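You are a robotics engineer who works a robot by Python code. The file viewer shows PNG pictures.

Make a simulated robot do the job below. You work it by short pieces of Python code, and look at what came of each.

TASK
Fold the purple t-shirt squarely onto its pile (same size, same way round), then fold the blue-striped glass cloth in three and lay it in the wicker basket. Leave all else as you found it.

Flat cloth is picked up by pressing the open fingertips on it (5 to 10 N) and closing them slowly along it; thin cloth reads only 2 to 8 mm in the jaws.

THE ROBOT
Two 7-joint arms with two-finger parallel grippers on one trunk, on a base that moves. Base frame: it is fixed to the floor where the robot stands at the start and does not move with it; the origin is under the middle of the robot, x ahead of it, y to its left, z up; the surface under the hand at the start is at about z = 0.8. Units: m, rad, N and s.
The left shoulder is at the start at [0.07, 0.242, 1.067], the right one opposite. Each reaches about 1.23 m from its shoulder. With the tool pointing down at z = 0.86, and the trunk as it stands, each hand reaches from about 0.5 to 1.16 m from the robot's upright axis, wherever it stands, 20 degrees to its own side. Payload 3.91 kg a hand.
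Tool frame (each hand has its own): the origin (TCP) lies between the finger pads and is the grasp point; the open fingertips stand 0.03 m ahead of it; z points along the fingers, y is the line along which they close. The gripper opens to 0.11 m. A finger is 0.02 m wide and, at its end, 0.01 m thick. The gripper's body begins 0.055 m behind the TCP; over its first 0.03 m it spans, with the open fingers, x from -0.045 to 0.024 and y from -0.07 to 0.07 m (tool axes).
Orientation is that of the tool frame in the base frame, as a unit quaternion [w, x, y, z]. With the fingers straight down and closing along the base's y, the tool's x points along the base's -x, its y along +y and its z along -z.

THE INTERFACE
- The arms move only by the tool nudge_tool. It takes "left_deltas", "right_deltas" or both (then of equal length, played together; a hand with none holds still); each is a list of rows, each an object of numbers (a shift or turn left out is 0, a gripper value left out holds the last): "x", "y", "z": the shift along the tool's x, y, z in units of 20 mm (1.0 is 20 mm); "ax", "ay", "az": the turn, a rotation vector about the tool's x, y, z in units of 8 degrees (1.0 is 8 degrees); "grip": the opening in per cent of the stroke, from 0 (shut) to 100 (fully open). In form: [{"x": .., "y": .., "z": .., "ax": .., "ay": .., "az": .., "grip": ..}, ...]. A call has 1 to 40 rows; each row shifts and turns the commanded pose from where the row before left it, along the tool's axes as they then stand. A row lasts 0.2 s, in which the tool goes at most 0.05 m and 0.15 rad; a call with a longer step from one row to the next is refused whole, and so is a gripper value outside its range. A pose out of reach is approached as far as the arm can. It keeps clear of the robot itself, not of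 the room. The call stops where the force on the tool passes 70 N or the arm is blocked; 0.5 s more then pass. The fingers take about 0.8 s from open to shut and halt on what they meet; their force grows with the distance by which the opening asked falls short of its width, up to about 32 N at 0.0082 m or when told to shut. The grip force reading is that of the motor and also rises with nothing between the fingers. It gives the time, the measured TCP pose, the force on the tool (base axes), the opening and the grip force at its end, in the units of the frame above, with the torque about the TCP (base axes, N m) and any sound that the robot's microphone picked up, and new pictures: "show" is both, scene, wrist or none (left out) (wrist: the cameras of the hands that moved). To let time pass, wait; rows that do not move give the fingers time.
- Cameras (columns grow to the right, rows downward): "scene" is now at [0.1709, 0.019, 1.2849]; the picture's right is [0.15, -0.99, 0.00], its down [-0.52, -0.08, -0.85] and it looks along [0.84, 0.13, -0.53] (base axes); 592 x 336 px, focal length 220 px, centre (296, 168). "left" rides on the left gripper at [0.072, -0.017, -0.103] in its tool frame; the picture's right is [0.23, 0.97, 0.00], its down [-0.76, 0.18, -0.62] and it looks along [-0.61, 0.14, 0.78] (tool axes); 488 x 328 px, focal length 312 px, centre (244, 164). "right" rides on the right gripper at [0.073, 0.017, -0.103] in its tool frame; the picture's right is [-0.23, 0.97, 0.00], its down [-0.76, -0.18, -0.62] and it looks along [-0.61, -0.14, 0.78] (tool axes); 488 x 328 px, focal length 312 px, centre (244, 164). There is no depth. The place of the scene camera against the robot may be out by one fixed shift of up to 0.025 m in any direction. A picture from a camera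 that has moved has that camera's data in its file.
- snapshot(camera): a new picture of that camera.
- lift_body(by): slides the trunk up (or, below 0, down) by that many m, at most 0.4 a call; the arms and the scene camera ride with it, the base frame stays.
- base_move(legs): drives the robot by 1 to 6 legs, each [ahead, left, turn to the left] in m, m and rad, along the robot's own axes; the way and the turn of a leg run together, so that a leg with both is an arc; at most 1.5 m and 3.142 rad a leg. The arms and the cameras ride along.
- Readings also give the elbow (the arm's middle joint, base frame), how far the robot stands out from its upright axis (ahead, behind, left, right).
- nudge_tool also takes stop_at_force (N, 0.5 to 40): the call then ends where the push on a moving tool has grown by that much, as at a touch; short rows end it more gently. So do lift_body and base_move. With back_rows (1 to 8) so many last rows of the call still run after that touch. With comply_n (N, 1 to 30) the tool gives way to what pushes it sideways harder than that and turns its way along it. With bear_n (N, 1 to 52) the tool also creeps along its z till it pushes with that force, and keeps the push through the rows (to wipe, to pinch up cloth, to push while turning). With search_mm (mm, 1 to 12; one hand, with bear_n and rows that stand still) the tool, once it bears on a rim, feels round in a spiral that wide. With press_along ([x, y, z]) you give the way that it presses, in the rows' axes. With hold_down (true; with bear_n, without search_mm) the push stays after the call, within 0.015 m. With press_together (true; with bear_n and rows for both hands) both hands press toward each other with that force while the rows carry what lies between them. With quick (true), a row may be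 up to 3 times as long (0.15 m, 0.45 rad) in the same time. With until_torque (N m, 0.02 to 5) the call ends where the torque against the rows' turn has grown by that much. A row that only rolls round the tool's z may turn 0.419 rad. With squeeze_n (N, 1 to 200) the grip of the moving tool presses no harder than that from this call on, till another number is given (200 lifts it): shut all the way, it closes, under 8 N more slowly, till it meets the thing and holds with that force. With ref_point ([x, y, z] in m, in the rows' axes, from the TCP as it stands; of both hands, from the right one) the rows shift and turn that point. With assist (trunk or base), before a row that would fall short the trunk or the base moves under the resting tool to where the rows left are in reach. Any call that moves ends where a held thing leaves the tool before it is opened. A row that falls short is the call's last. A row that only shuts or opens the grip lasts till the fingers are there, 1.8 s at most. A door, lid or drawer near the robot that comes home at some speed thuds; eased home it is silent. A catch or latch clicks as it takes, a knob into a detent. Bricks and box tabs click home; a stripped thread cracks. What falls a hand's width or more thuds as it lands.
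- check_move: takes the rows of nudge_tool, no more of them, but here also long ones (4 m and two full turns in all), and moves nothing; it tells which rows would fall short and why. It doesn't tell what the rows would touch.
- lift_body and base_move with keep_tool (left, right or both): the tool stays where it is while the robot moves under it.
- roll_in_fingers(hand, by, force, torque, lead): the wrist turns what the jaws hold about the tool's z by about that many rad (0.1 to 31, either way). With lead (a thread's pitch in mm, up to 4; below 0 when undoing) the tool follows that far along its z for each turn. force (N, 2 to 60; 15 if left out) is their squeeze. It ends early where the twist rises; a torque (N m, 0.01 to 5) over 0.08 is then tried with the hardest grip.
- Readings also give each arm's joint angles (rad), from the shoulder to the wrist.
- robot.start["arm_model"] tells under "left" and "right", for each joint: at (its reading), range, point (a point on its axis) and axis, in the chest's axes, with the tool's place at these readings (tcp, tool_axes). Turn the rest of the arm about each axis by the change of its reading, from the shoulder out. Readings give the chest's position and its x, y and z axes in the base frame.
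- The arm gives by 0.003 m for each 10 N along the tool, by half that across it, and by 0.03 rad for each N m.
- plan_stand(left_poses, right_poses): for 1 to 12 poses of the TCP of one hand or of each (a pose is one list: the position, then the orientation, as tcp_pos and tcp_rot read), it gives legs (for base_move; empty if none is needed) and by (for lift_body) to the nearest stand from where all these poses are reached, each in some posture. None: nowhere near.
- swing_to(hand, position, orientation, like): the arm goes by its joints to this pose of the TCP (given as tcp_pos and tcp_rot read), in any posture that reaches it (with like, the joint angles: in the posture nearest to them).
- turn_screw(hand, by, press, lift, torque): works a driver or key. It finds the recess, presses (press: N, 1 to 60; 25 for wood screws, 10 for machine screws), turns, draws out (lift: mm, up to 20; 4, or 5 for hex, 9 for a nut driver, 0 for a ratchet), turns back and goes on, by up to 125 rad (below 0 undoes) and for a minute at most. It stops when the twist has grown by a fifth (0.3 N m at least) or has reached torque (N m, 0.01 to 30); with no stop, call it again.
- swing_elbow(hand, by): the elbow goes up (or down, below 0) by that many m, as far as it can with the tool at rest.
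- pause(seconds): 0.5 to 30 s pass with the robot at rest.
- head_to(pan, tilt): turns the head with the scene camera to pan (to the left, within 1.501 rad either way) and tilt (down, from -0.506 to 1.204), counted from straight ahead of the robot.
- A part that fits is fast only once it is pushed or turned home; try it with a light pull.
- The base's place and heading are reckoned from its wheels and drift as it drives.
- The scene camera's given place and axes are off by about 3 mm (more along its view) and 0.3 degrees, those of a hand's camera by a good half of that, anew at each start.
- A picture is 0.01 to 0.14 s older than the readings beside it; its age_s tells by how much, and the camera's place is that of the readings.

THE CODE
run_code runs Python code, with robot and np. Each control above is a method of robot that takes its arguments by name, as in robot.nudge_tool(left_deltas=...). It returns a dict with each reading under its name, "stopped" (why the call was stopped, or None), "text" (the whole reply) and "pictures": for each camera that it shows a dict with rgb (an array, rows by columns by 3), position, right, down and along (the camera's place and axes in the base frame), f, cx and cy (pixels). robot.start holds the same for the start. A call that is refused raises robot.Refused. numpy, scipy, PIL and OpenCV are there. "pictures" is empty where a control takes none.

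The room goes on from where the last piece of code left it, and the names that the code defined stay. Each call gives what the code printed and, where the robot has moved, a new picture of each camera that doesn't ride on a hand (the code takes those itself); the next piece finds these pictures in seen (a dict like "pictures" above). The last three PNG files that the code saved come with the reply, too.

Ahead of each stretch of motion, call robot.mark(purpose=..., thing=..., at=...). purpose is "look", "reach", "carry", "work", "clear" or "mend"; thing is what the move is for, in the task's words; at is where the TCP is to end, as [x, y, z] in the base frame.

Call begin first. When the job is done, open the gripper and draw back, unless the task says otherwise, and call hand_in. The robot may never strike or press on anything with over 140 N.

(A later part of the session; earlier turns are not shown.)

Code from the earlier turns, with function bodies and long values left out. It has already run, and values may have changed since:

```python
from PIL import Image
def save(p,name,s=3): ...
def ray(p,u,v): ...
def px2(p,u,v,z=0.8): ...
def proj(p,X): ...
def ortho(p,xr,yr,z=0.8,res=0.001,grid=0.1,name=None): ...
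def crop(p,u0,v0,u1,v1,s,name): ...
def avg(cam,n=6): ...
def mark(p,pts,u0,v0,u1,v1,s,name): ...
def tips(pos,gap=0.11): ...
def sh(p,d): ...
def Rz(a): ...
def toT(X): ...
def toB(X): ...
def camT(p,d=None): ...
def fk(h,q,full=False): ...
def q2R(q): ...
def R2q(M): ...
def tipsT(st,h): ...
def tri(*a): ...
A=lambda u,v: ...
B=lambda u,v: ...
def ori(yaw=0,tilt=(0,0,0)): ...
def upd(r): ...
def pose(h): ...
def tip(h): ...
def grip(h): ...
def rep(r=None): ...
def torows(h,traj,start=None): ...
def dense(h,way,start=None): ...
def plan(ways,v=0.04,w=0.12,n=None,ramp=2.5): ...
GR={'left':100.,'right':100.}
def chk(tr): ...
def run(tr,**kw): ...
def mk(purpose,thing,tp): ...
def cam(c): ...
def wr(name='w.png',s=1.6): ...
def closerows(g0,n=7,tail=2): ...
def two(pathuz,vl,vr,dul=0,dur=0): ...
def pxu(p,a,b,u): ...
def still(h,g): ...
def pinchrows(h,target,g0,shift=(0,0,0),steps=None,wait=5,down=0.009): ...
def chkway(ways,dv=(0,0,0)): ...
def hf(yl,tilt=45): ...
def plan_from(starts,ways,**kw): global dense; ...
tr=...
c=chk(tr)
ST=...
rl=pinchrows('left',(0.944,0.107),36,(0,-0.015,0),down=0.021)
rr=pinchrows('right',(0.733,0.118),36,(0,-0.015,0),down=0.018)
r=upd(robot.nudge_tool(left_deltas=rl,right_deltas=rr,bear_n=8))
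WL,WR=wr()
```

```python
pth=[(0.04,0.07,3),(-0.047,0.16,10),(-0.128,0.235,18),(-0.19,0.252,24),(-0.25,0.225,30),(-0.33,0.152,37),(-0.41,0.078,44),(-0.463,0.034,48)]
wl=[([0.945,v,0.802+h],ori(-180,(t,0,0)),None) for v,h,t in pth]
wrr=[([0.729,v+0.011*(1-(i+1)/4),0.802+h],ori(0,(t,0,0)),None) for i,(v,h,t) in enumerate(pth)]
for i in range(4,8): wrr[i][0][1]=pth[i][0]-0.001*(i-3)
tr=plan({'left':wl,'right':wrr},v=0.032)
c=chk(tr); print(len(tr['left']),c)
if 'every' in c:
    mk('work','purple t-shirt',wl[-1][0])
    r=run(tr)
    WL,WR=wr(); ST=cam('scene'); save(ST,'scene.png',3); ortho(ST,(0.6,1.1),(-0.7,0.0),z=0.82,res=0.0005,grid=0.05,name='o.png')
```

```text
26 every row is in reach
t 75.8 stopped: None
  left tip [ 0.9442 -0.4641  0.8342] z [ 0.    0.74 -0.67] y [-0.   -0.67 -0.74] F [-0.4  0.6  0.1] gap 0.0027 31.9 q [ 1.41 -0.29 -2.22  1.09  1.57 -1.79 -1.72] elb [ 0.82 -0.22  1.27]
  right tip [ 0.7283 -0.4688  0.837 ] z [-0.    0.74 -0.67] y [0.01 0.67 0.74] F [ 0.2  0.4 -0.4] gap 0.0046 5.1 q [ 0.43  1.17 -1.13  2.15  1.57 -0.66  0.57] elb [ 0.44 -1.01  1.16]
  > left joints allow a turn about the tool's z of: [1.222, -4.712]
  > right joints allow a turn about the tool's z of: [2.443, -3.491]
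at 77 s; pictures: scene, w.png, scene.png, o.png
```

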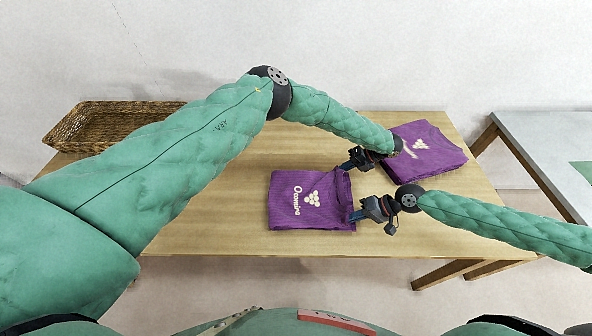

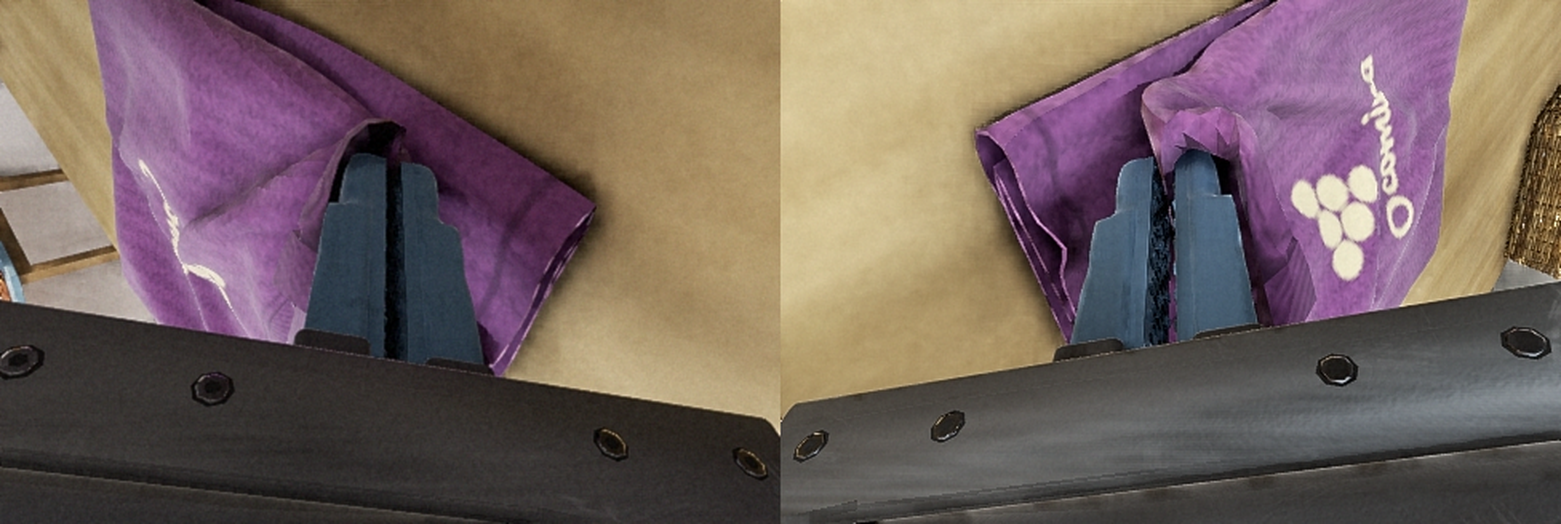

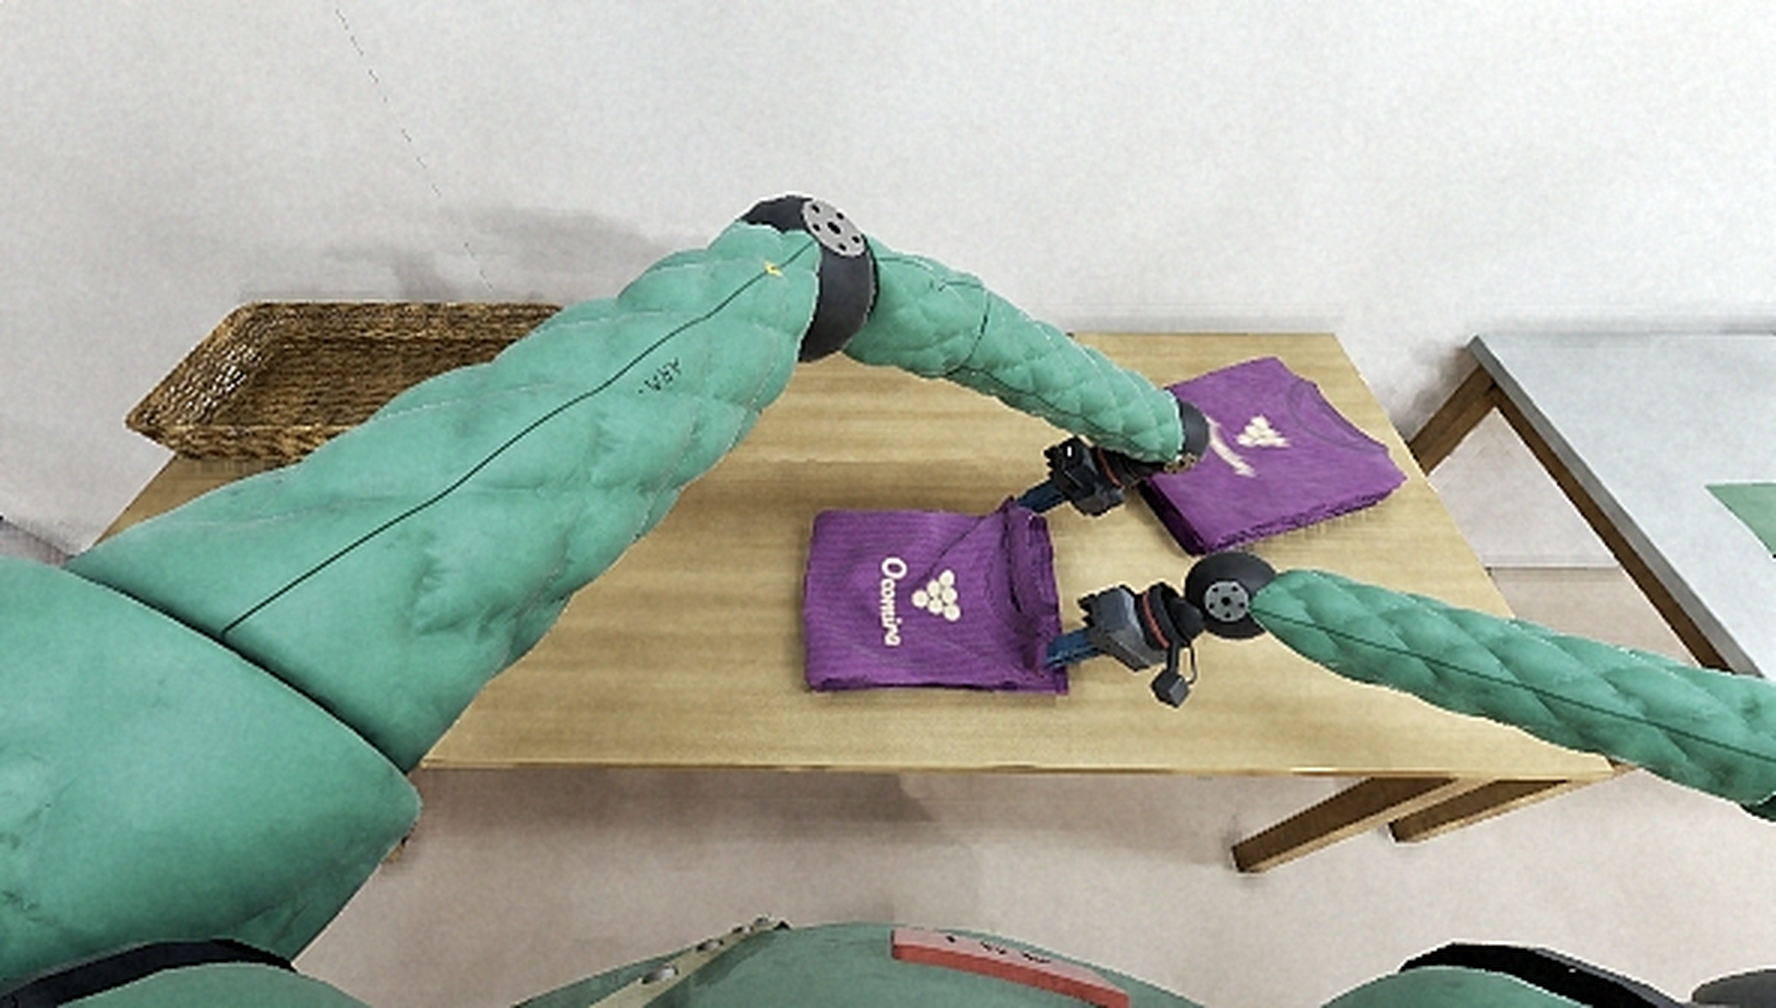

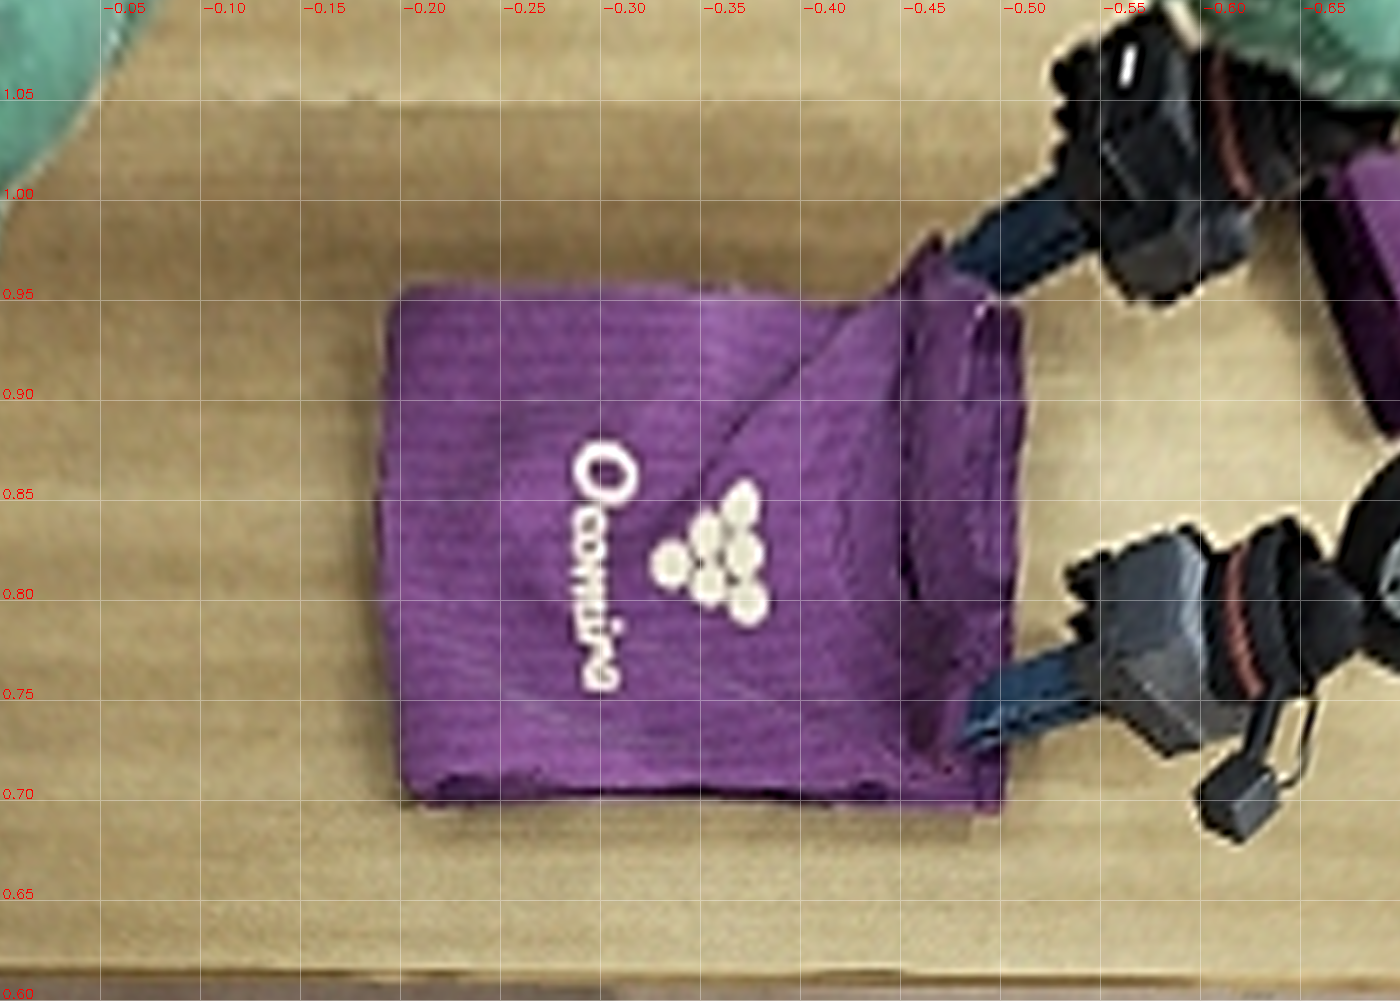

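```python
GR.update(left=26,right=26)
wl=[([0.944,-0.51,0.858],ori(-180,(44,0,0)),30),([0.94,-0.535,0.885],ori(-180,(24,0,0)),38),([0.935,-0.51,0.895],ori(-180),45)]
wrr=[([0.728,-0.514,0.86],ori(0,(44,0,0)),30),([0.728,-0.535,0.885],ori(0,(24,0,0)),38),([0.728,-0.51,0.895],ori(0),45)]
tr=plan({'left':wl,'right':wrr},v=0.025)
for h in tr: tr[h]=[still(h,26)]+tr[h]
c=chk(tr); print(len(tr['left']),c)
if 'every' in c:
    mk('clear','purple t-shirt',wl[-1][0])
    r=run(tr)
    WL,WR=wr(); ST=cam('scene'); ortho(ST,(0.6,1.1),(-0.7,0.0),z=0.82,res=0.0005,grid=0.05,name='o.png')
```

```text
12 every row is in reach
t 80.4 stopped: None
  left tip [ 0.9345 -0.5102  0.8947] z [ 0.  0. -1.] y [ 0. -1. -0.] F [-0.1  0.6  0.3] gap 0.0479 0.0 q [ 1.47  0.05 -1.93  1.54  1.47 -1.21 -1.62] elb [ 0.86 -0.04  1.3 ]
  right tip [ 0.728  -0.5107  0.8949] z [ 0. -0. -1.] y [ 0.  1. -0.] F [ 0.4 -0.3 -0.2] gap 0.0475 0.1 q [ 0.7   1.04 -1.22  2.37  0.96 -1.57  1.25] elb [ 0.53 -0.97  1.14]
  > left joints allow a turn about the tool's z of: [1.222, -4.712]
  > right joints allow a turn about the tool's z of: [2.094, -4.363]
at 80 s; pictures: scene, w.png, o.png
```

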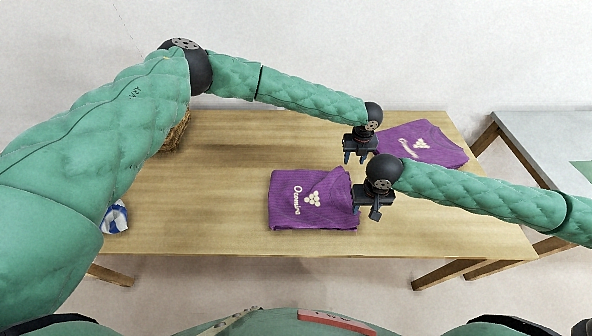

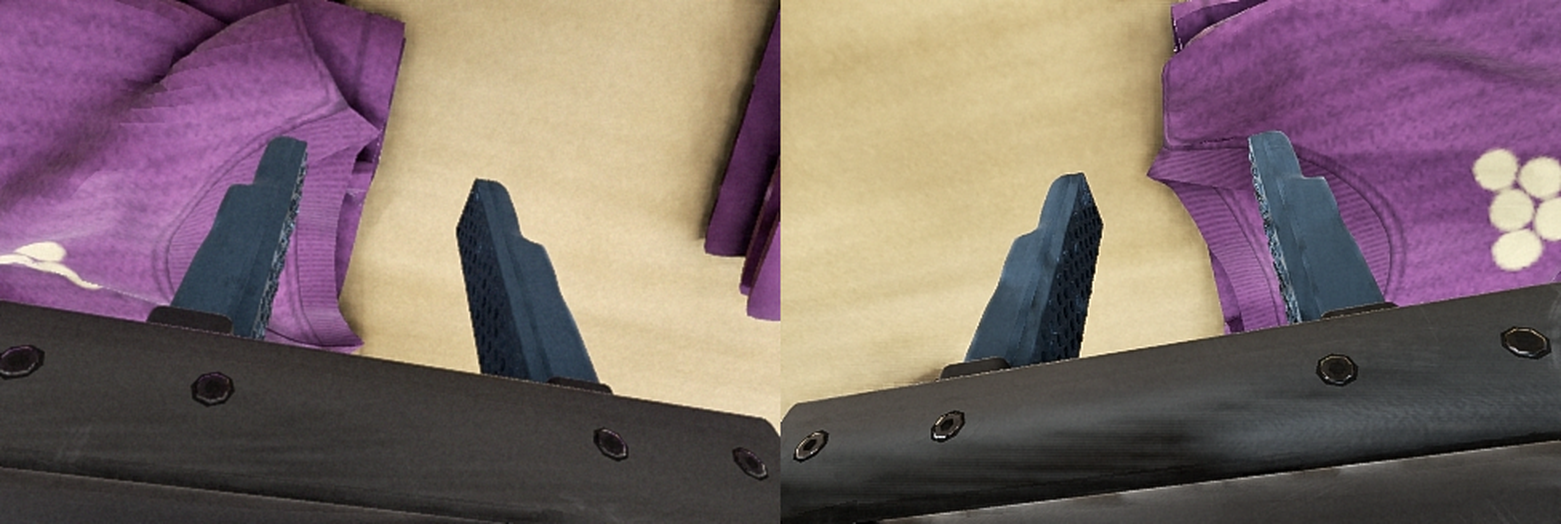

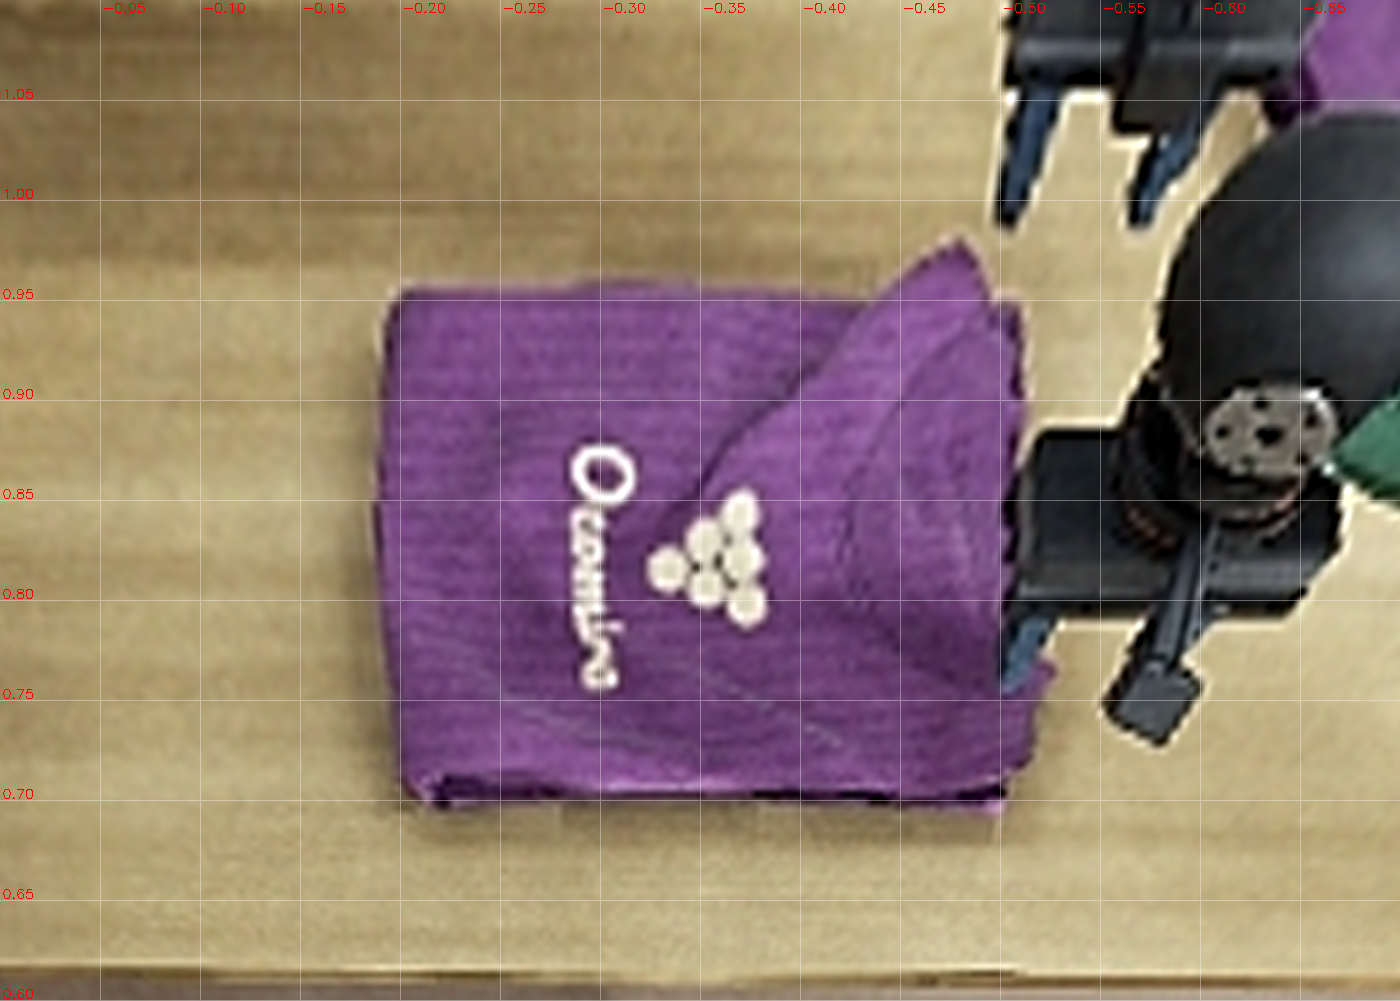

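```python
def sc(u,v,z=0.82):
    a,b=proj(ST,[u,v,z]); return (ST,a,b)
print('far shoulder',tri(sc(0.981,-0.480),(WL,293/1.6,3/1.6)))
print('near neck',tri(sc(0.764,-0.528),(WR,1148/1.6-488,175/1.6),(WL,362/1.6,347/1.6)))
print('logo near',tri(sc(0.798,-0.374),(WR,1495/1.6-488,170/1.6)))
print('logo far',tri(sc(0.844,-0.371),(WR,1516/1.6-488,250/1.6),(WL,45/1.6,251/1.6)))
print('hem far',px2(WL,404/1.6,25/1.6,0.81),'hem near',px2(WR,1172/1.6-488,5/1.6,0.81))
for z in (0.82,0.84): print('far neck',px2(WL,378/1.6,130/1.6,z),'near shoulder',px2(WR,1163/1.6-488,70/1.6,z))
save(WL,'wl.png',3); save(WR,'wr.png',3); crop(ST,255,155,375,240,12,'c.png')
```

```text
far shoulder (array([ 0.963, -0.472,  0.843]), np.float64(0.0024))
near neck (array([ 0.768, -0.531,  0.812]), np.float64(0.0012))
logo near (array([ 0.797, -0.374,  0.821]), np.float64(0.0001))
logo far (array([ 0.831, -0.368,  0.841]), np.float64(0.0008))
hem far [ 0.95893314 -0.50999299  0.81      ] hem near [ 0.69844616 -0.50421887  0.81      ]
far neck [ 0.91697034 -0.50867142  0.82      ] near shoulder [ 0.71909067 -0.5127886   0.82      ]
far neck [ 0.92560143 -0.50720149  0.84      ] near shoulder [ 0.71294279 -0.510991    0.84      ]
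at 80 s; pictures: wl.png, wr.png, c.png
```

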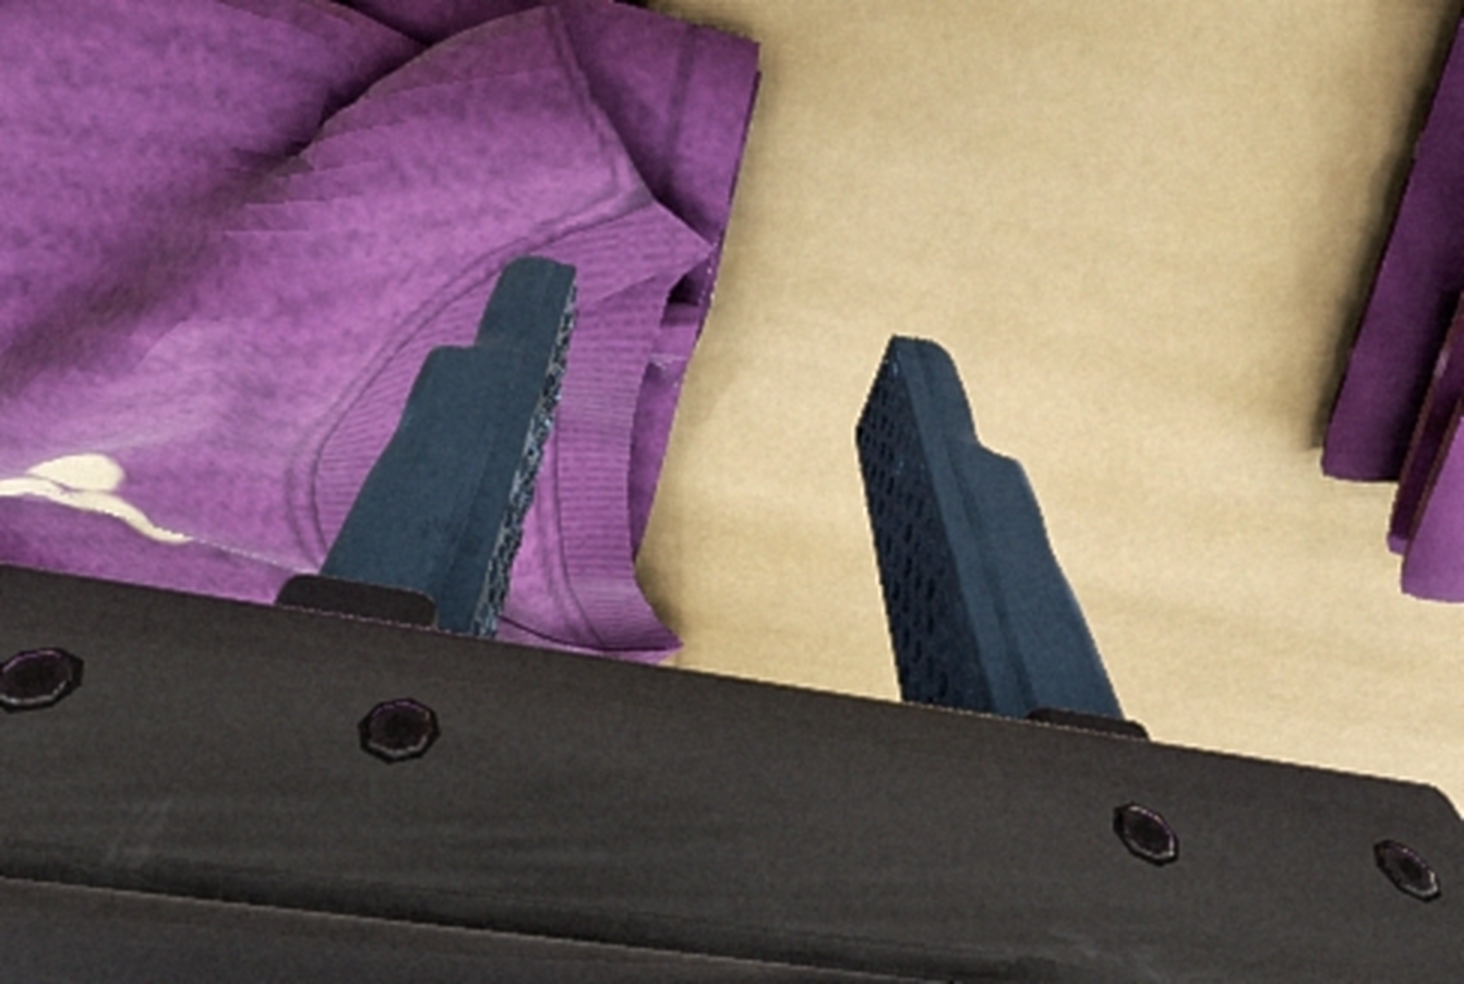

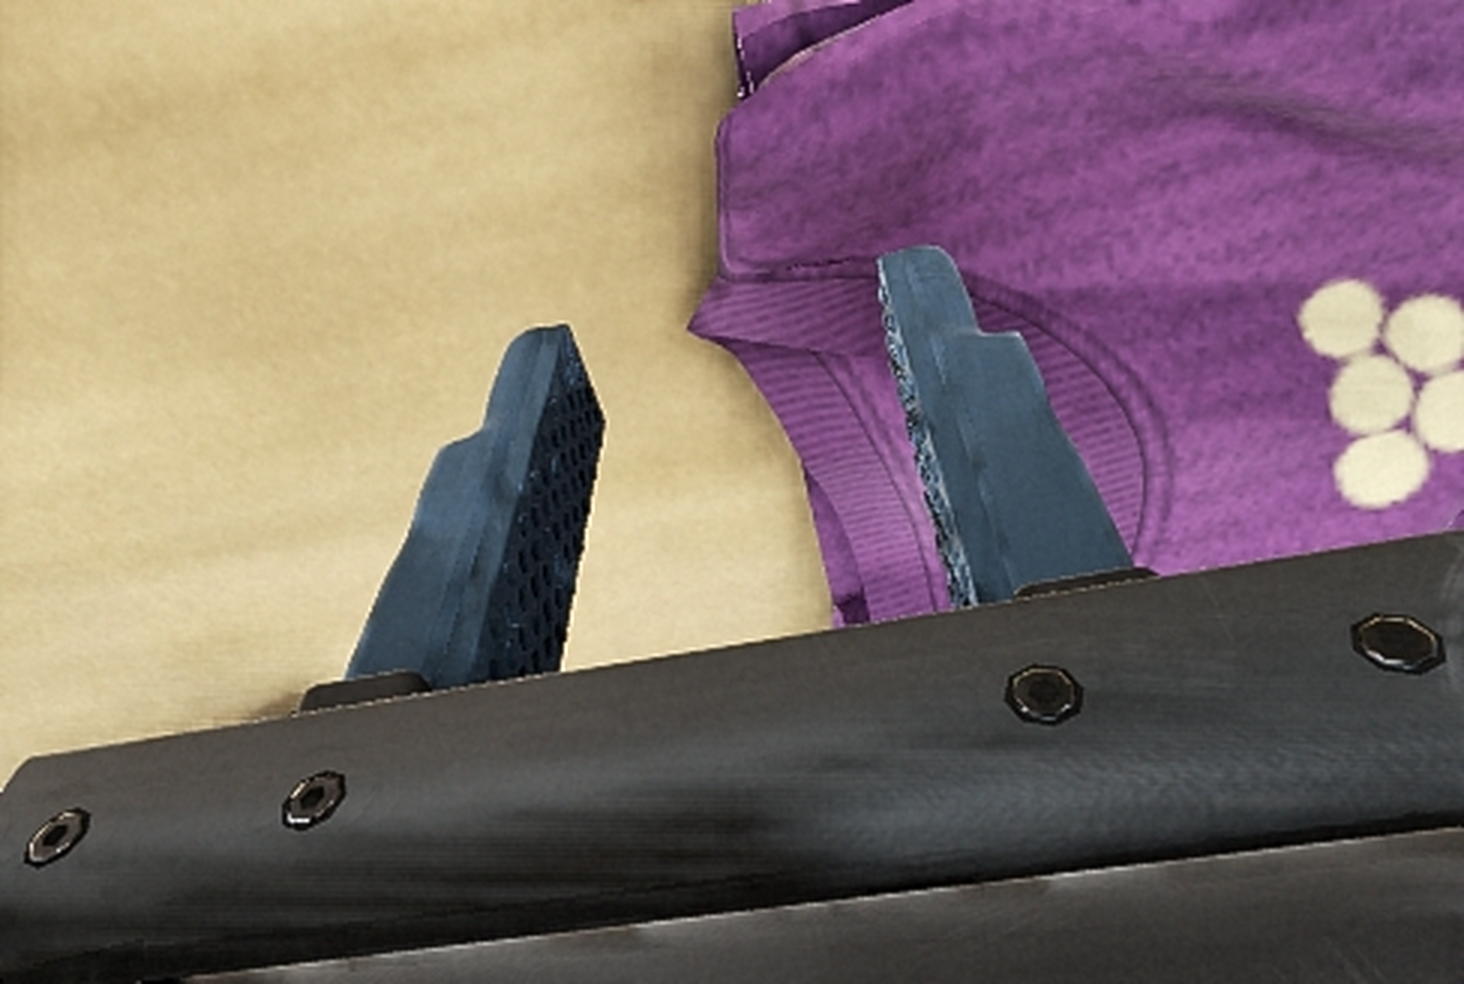

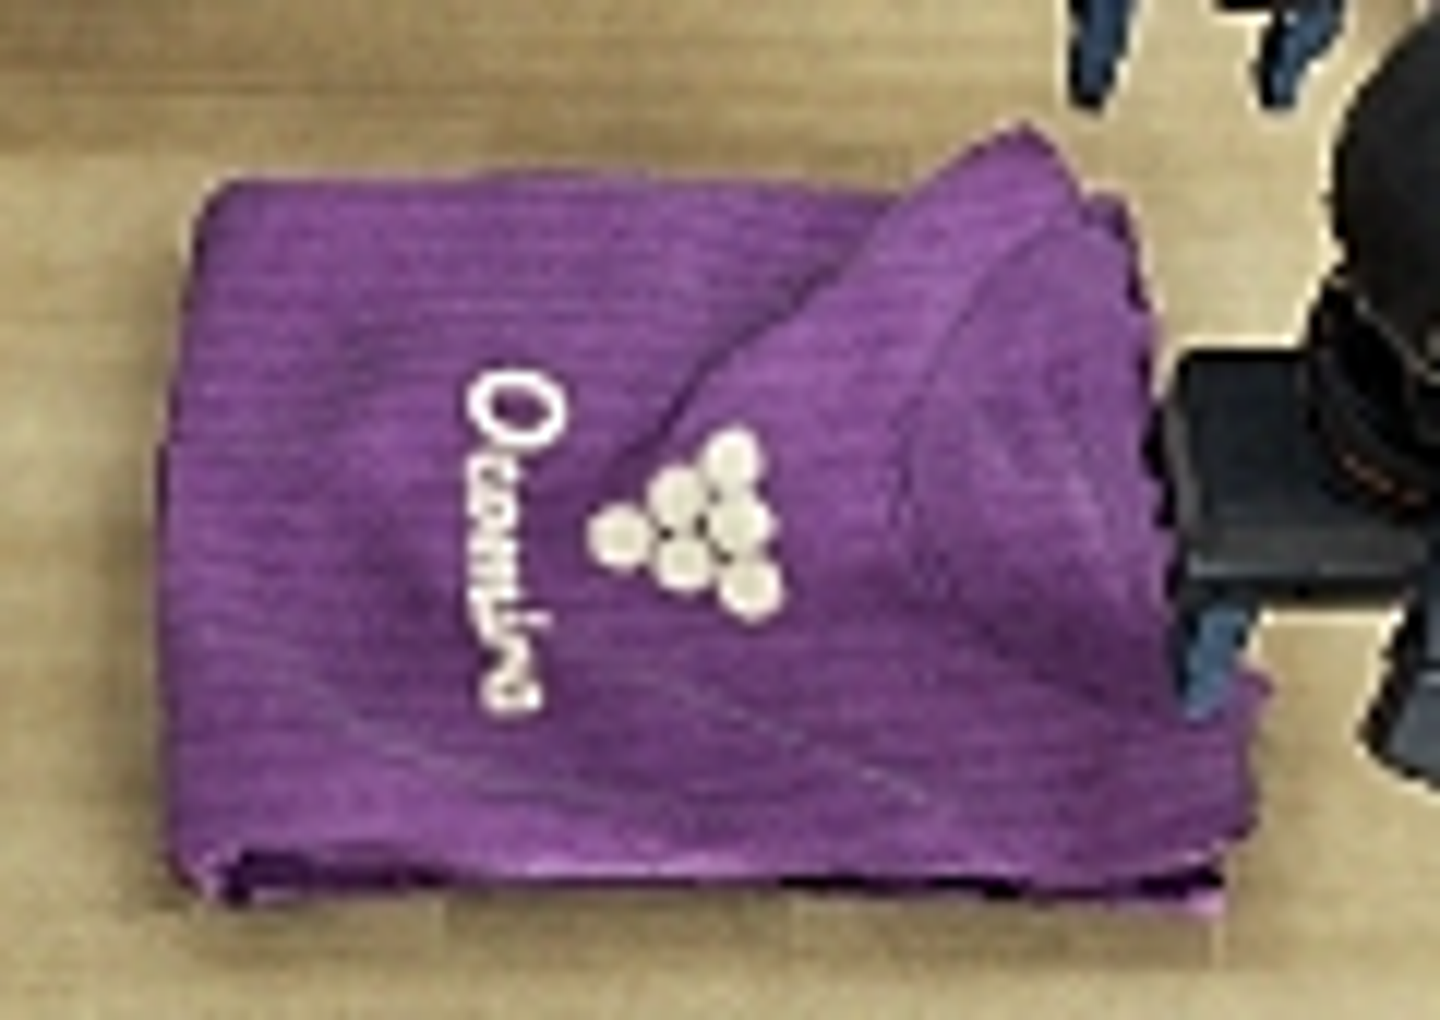

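```python
GR.update(left=45,right=45)
wl=[([0.937,-0.455,0.862],ori(-180),48),([0.937,-0.451,0.828],ori(-180),48),([0.936,-0.469,0.820],ori(-180),48)]
wrr=[([0.727,-0.475,0.868],ori(0),48),([0.727,-0.464,0.84],ori(0),48),([0.727,-0.463,0.824],ori(0),48)]
tr=plan({'left':wl,'right':wrr},v=0.018,ramp=1.5)
c=chk(tr); print(len(tr['left']),c)
mk('reach','purple t-shirt',[0.936,-0.448,0.807])
r=run(tr)
WL,WR=wr('w0.png')
rl=pinchrows('left',(0.936,-0.469),48,(0,0.019,0),down=0.007); rr=pinchrows('right',(0.727,-0.463),48,(0,0.019,0),down=0.011)
r=upd(robot.nudge_tool(left_deltas=rl,right_deltas=rr,bear_n=9)); GR.update(left=0,right=0); rep()
WL,WR=wr(); ST=cam('scene'); crop(ST,255,155,375,240,12,'c.png')
```

```text
9 every row is in reach
t 82.8 stopped: None
  left tip [ 0.9368 -0.4677  0.8205] z [-0.  0. -1.] y [ 0. -1. -0.] F [-0.   0.4 -0.1] gap 0.0528 0.8 q [ 1.4   0.09 -1.99  1.52  1.4  -1.13 -1.65] elb [ 0.86 -0.02  1.26]
  right tip [ 0.7267 -0.4615  0.8236] z [ 0.  0. -1.] y [0. 1. 0.] F [ 0.3  0.1 -0.2] gap 0.0524 0.0 q [ 0.63  0.91 -1.28  2.26  0.84 -1.55  1.28] elb [ 0.55 -0.93  1.09]
  > left joints allow a turn about the tool's z of: [1.222, -5.411]
  > right joints allow a turn about the tool's z of: [2.269, -4.712]
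t 86.7 stopped: None
  left tip [ 0.936  -0.452   0.8084] z [-0.   -0.01 -1.  ] y [ 0.   -1.    0.01] F [-0.6 -2.5  8.3] gap 0.0076 14.9 q [ 1.38  0.12 -1.99  1.52  1.39 -1.12 -1.66] elb [ 0.85 -0.    1.25]
  right tip [ 0.7273 -0.4446  0.8083] z [-0. -0. -1.] y [-0.  1. -0.] F [ 0.3 -2.7  8.6] gap 0.0038 32.0 q [ 0.62  0.87 -1.29  2.23  0.81 -1.56  1.28] elb [ 0.55 -0.91  1.07]
  > left joints allow a turn about the tool's z of: [1.222, -5.411]
  > right joints allow a turn about the tool's z of: [2.443, -4.887]
at 87 s; pictures: scene, w0.png, w.png, c.png
```

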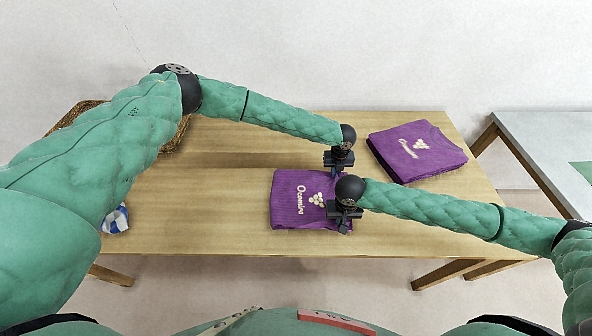

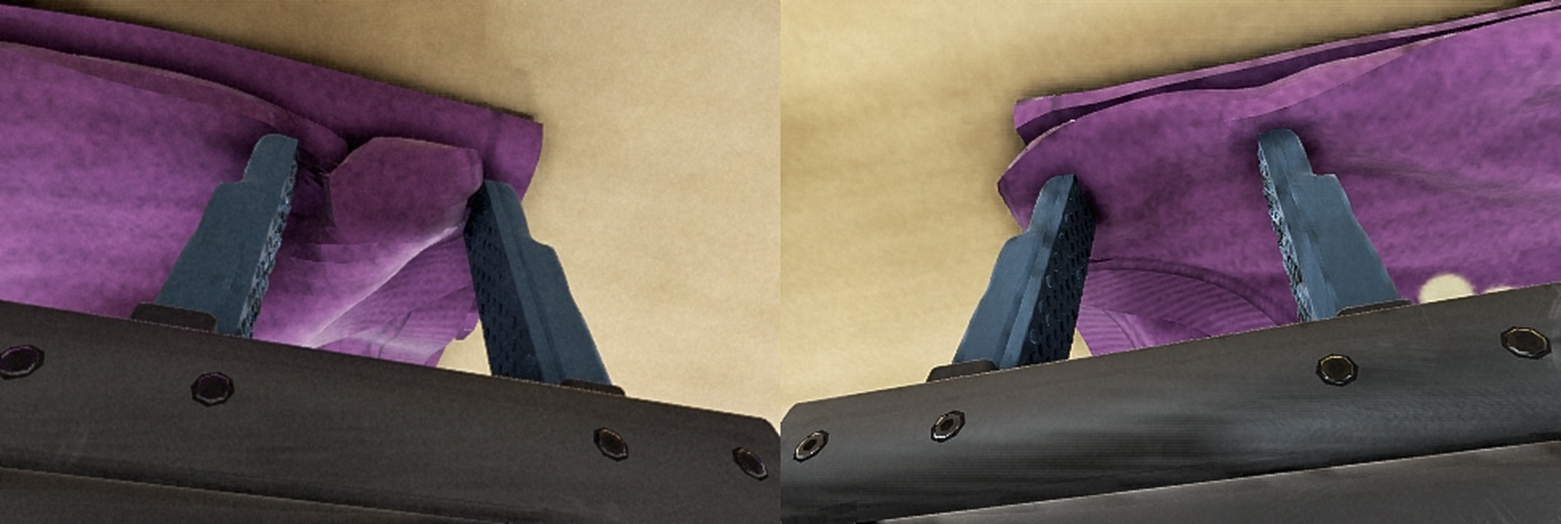

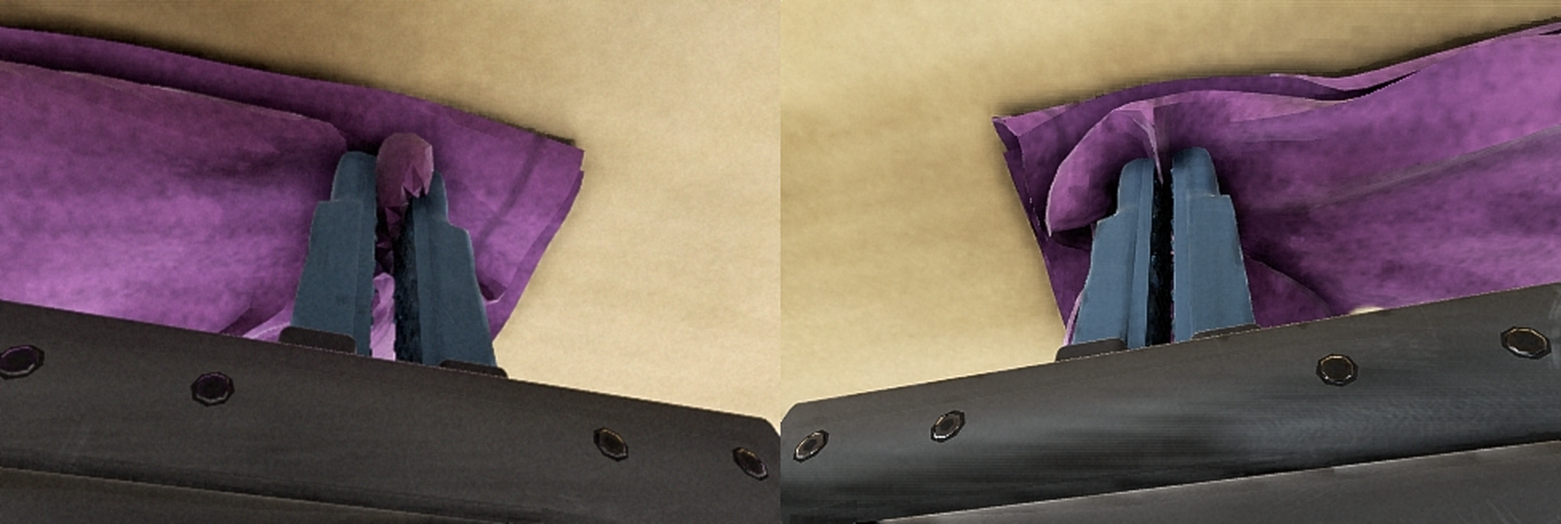

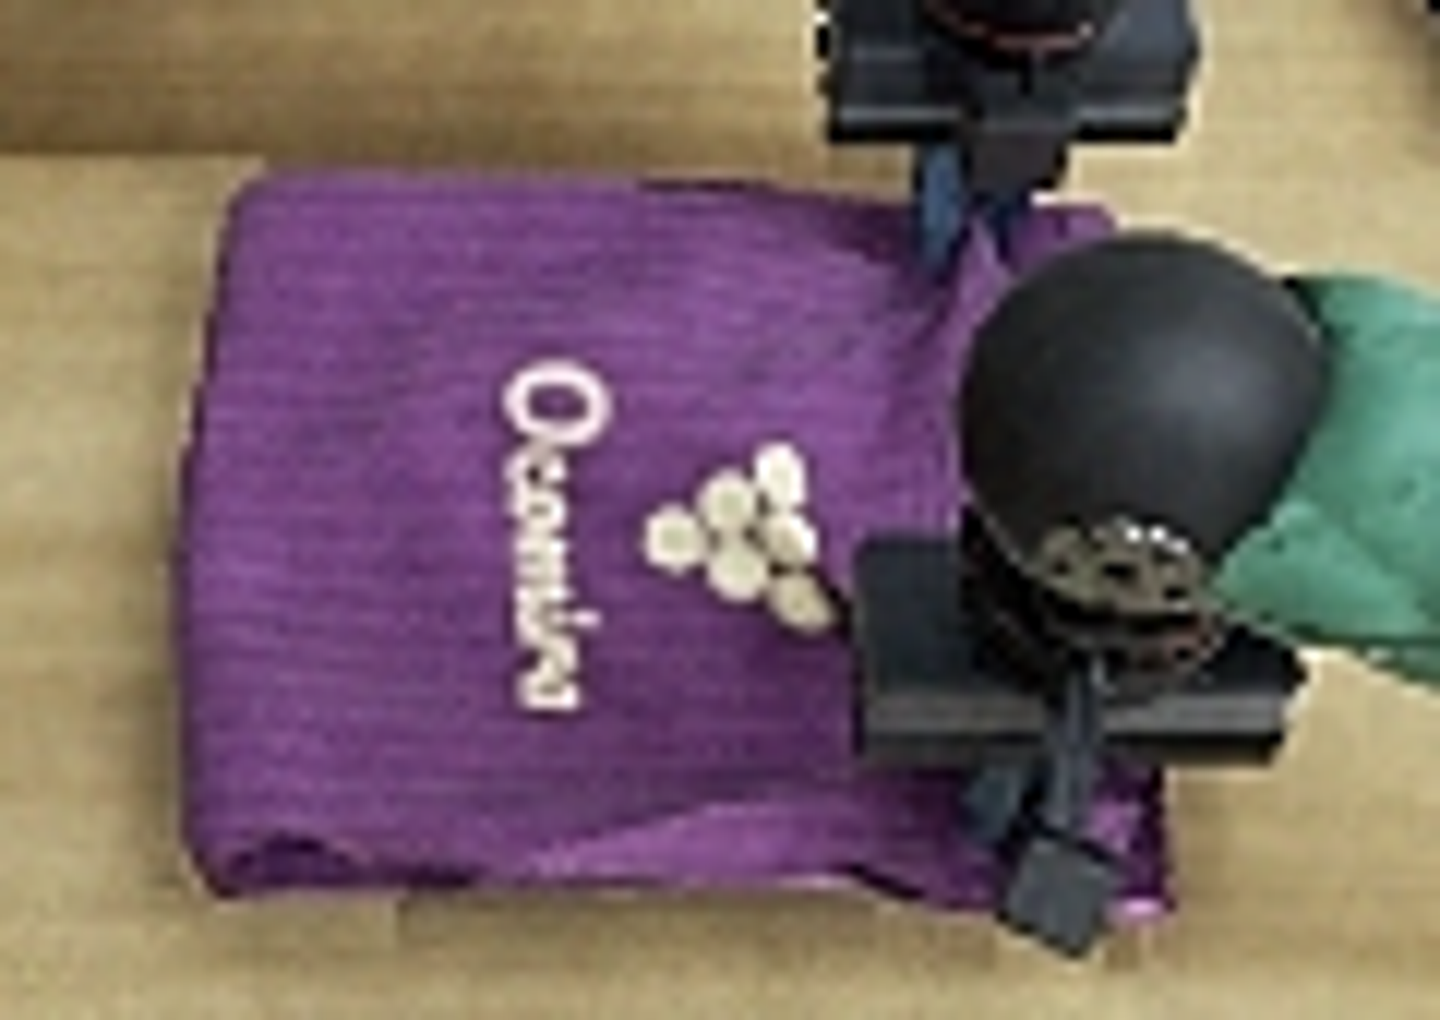

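```python
print(toT(r['left_torque']),toT(r['right_torque']))
print('hem far',px2(WL,583/1.6,148/1.6,0.806),'hem near',px2(WR,993/1.6-488,118/1.6,0.806))
save(WL,'wl.png',3); save(WR,'wr.png',3)
ortho(ST,(0.6,1.1),(-0.7,0.0),z=0.82,res=0.0005,grid=0.05,name='o.png');
```

```text
[-0.04023822  0.06693941  0.02      ] [-0.05094108 -0.00223752 -0.02      ]
hem far [ 0.95799795 -0.50534231  0.806     ] hem near [ 0.69835594 -0.49025905  0.806     ]
at 87 s; pictures: wl.png, wr.png, o.png
```

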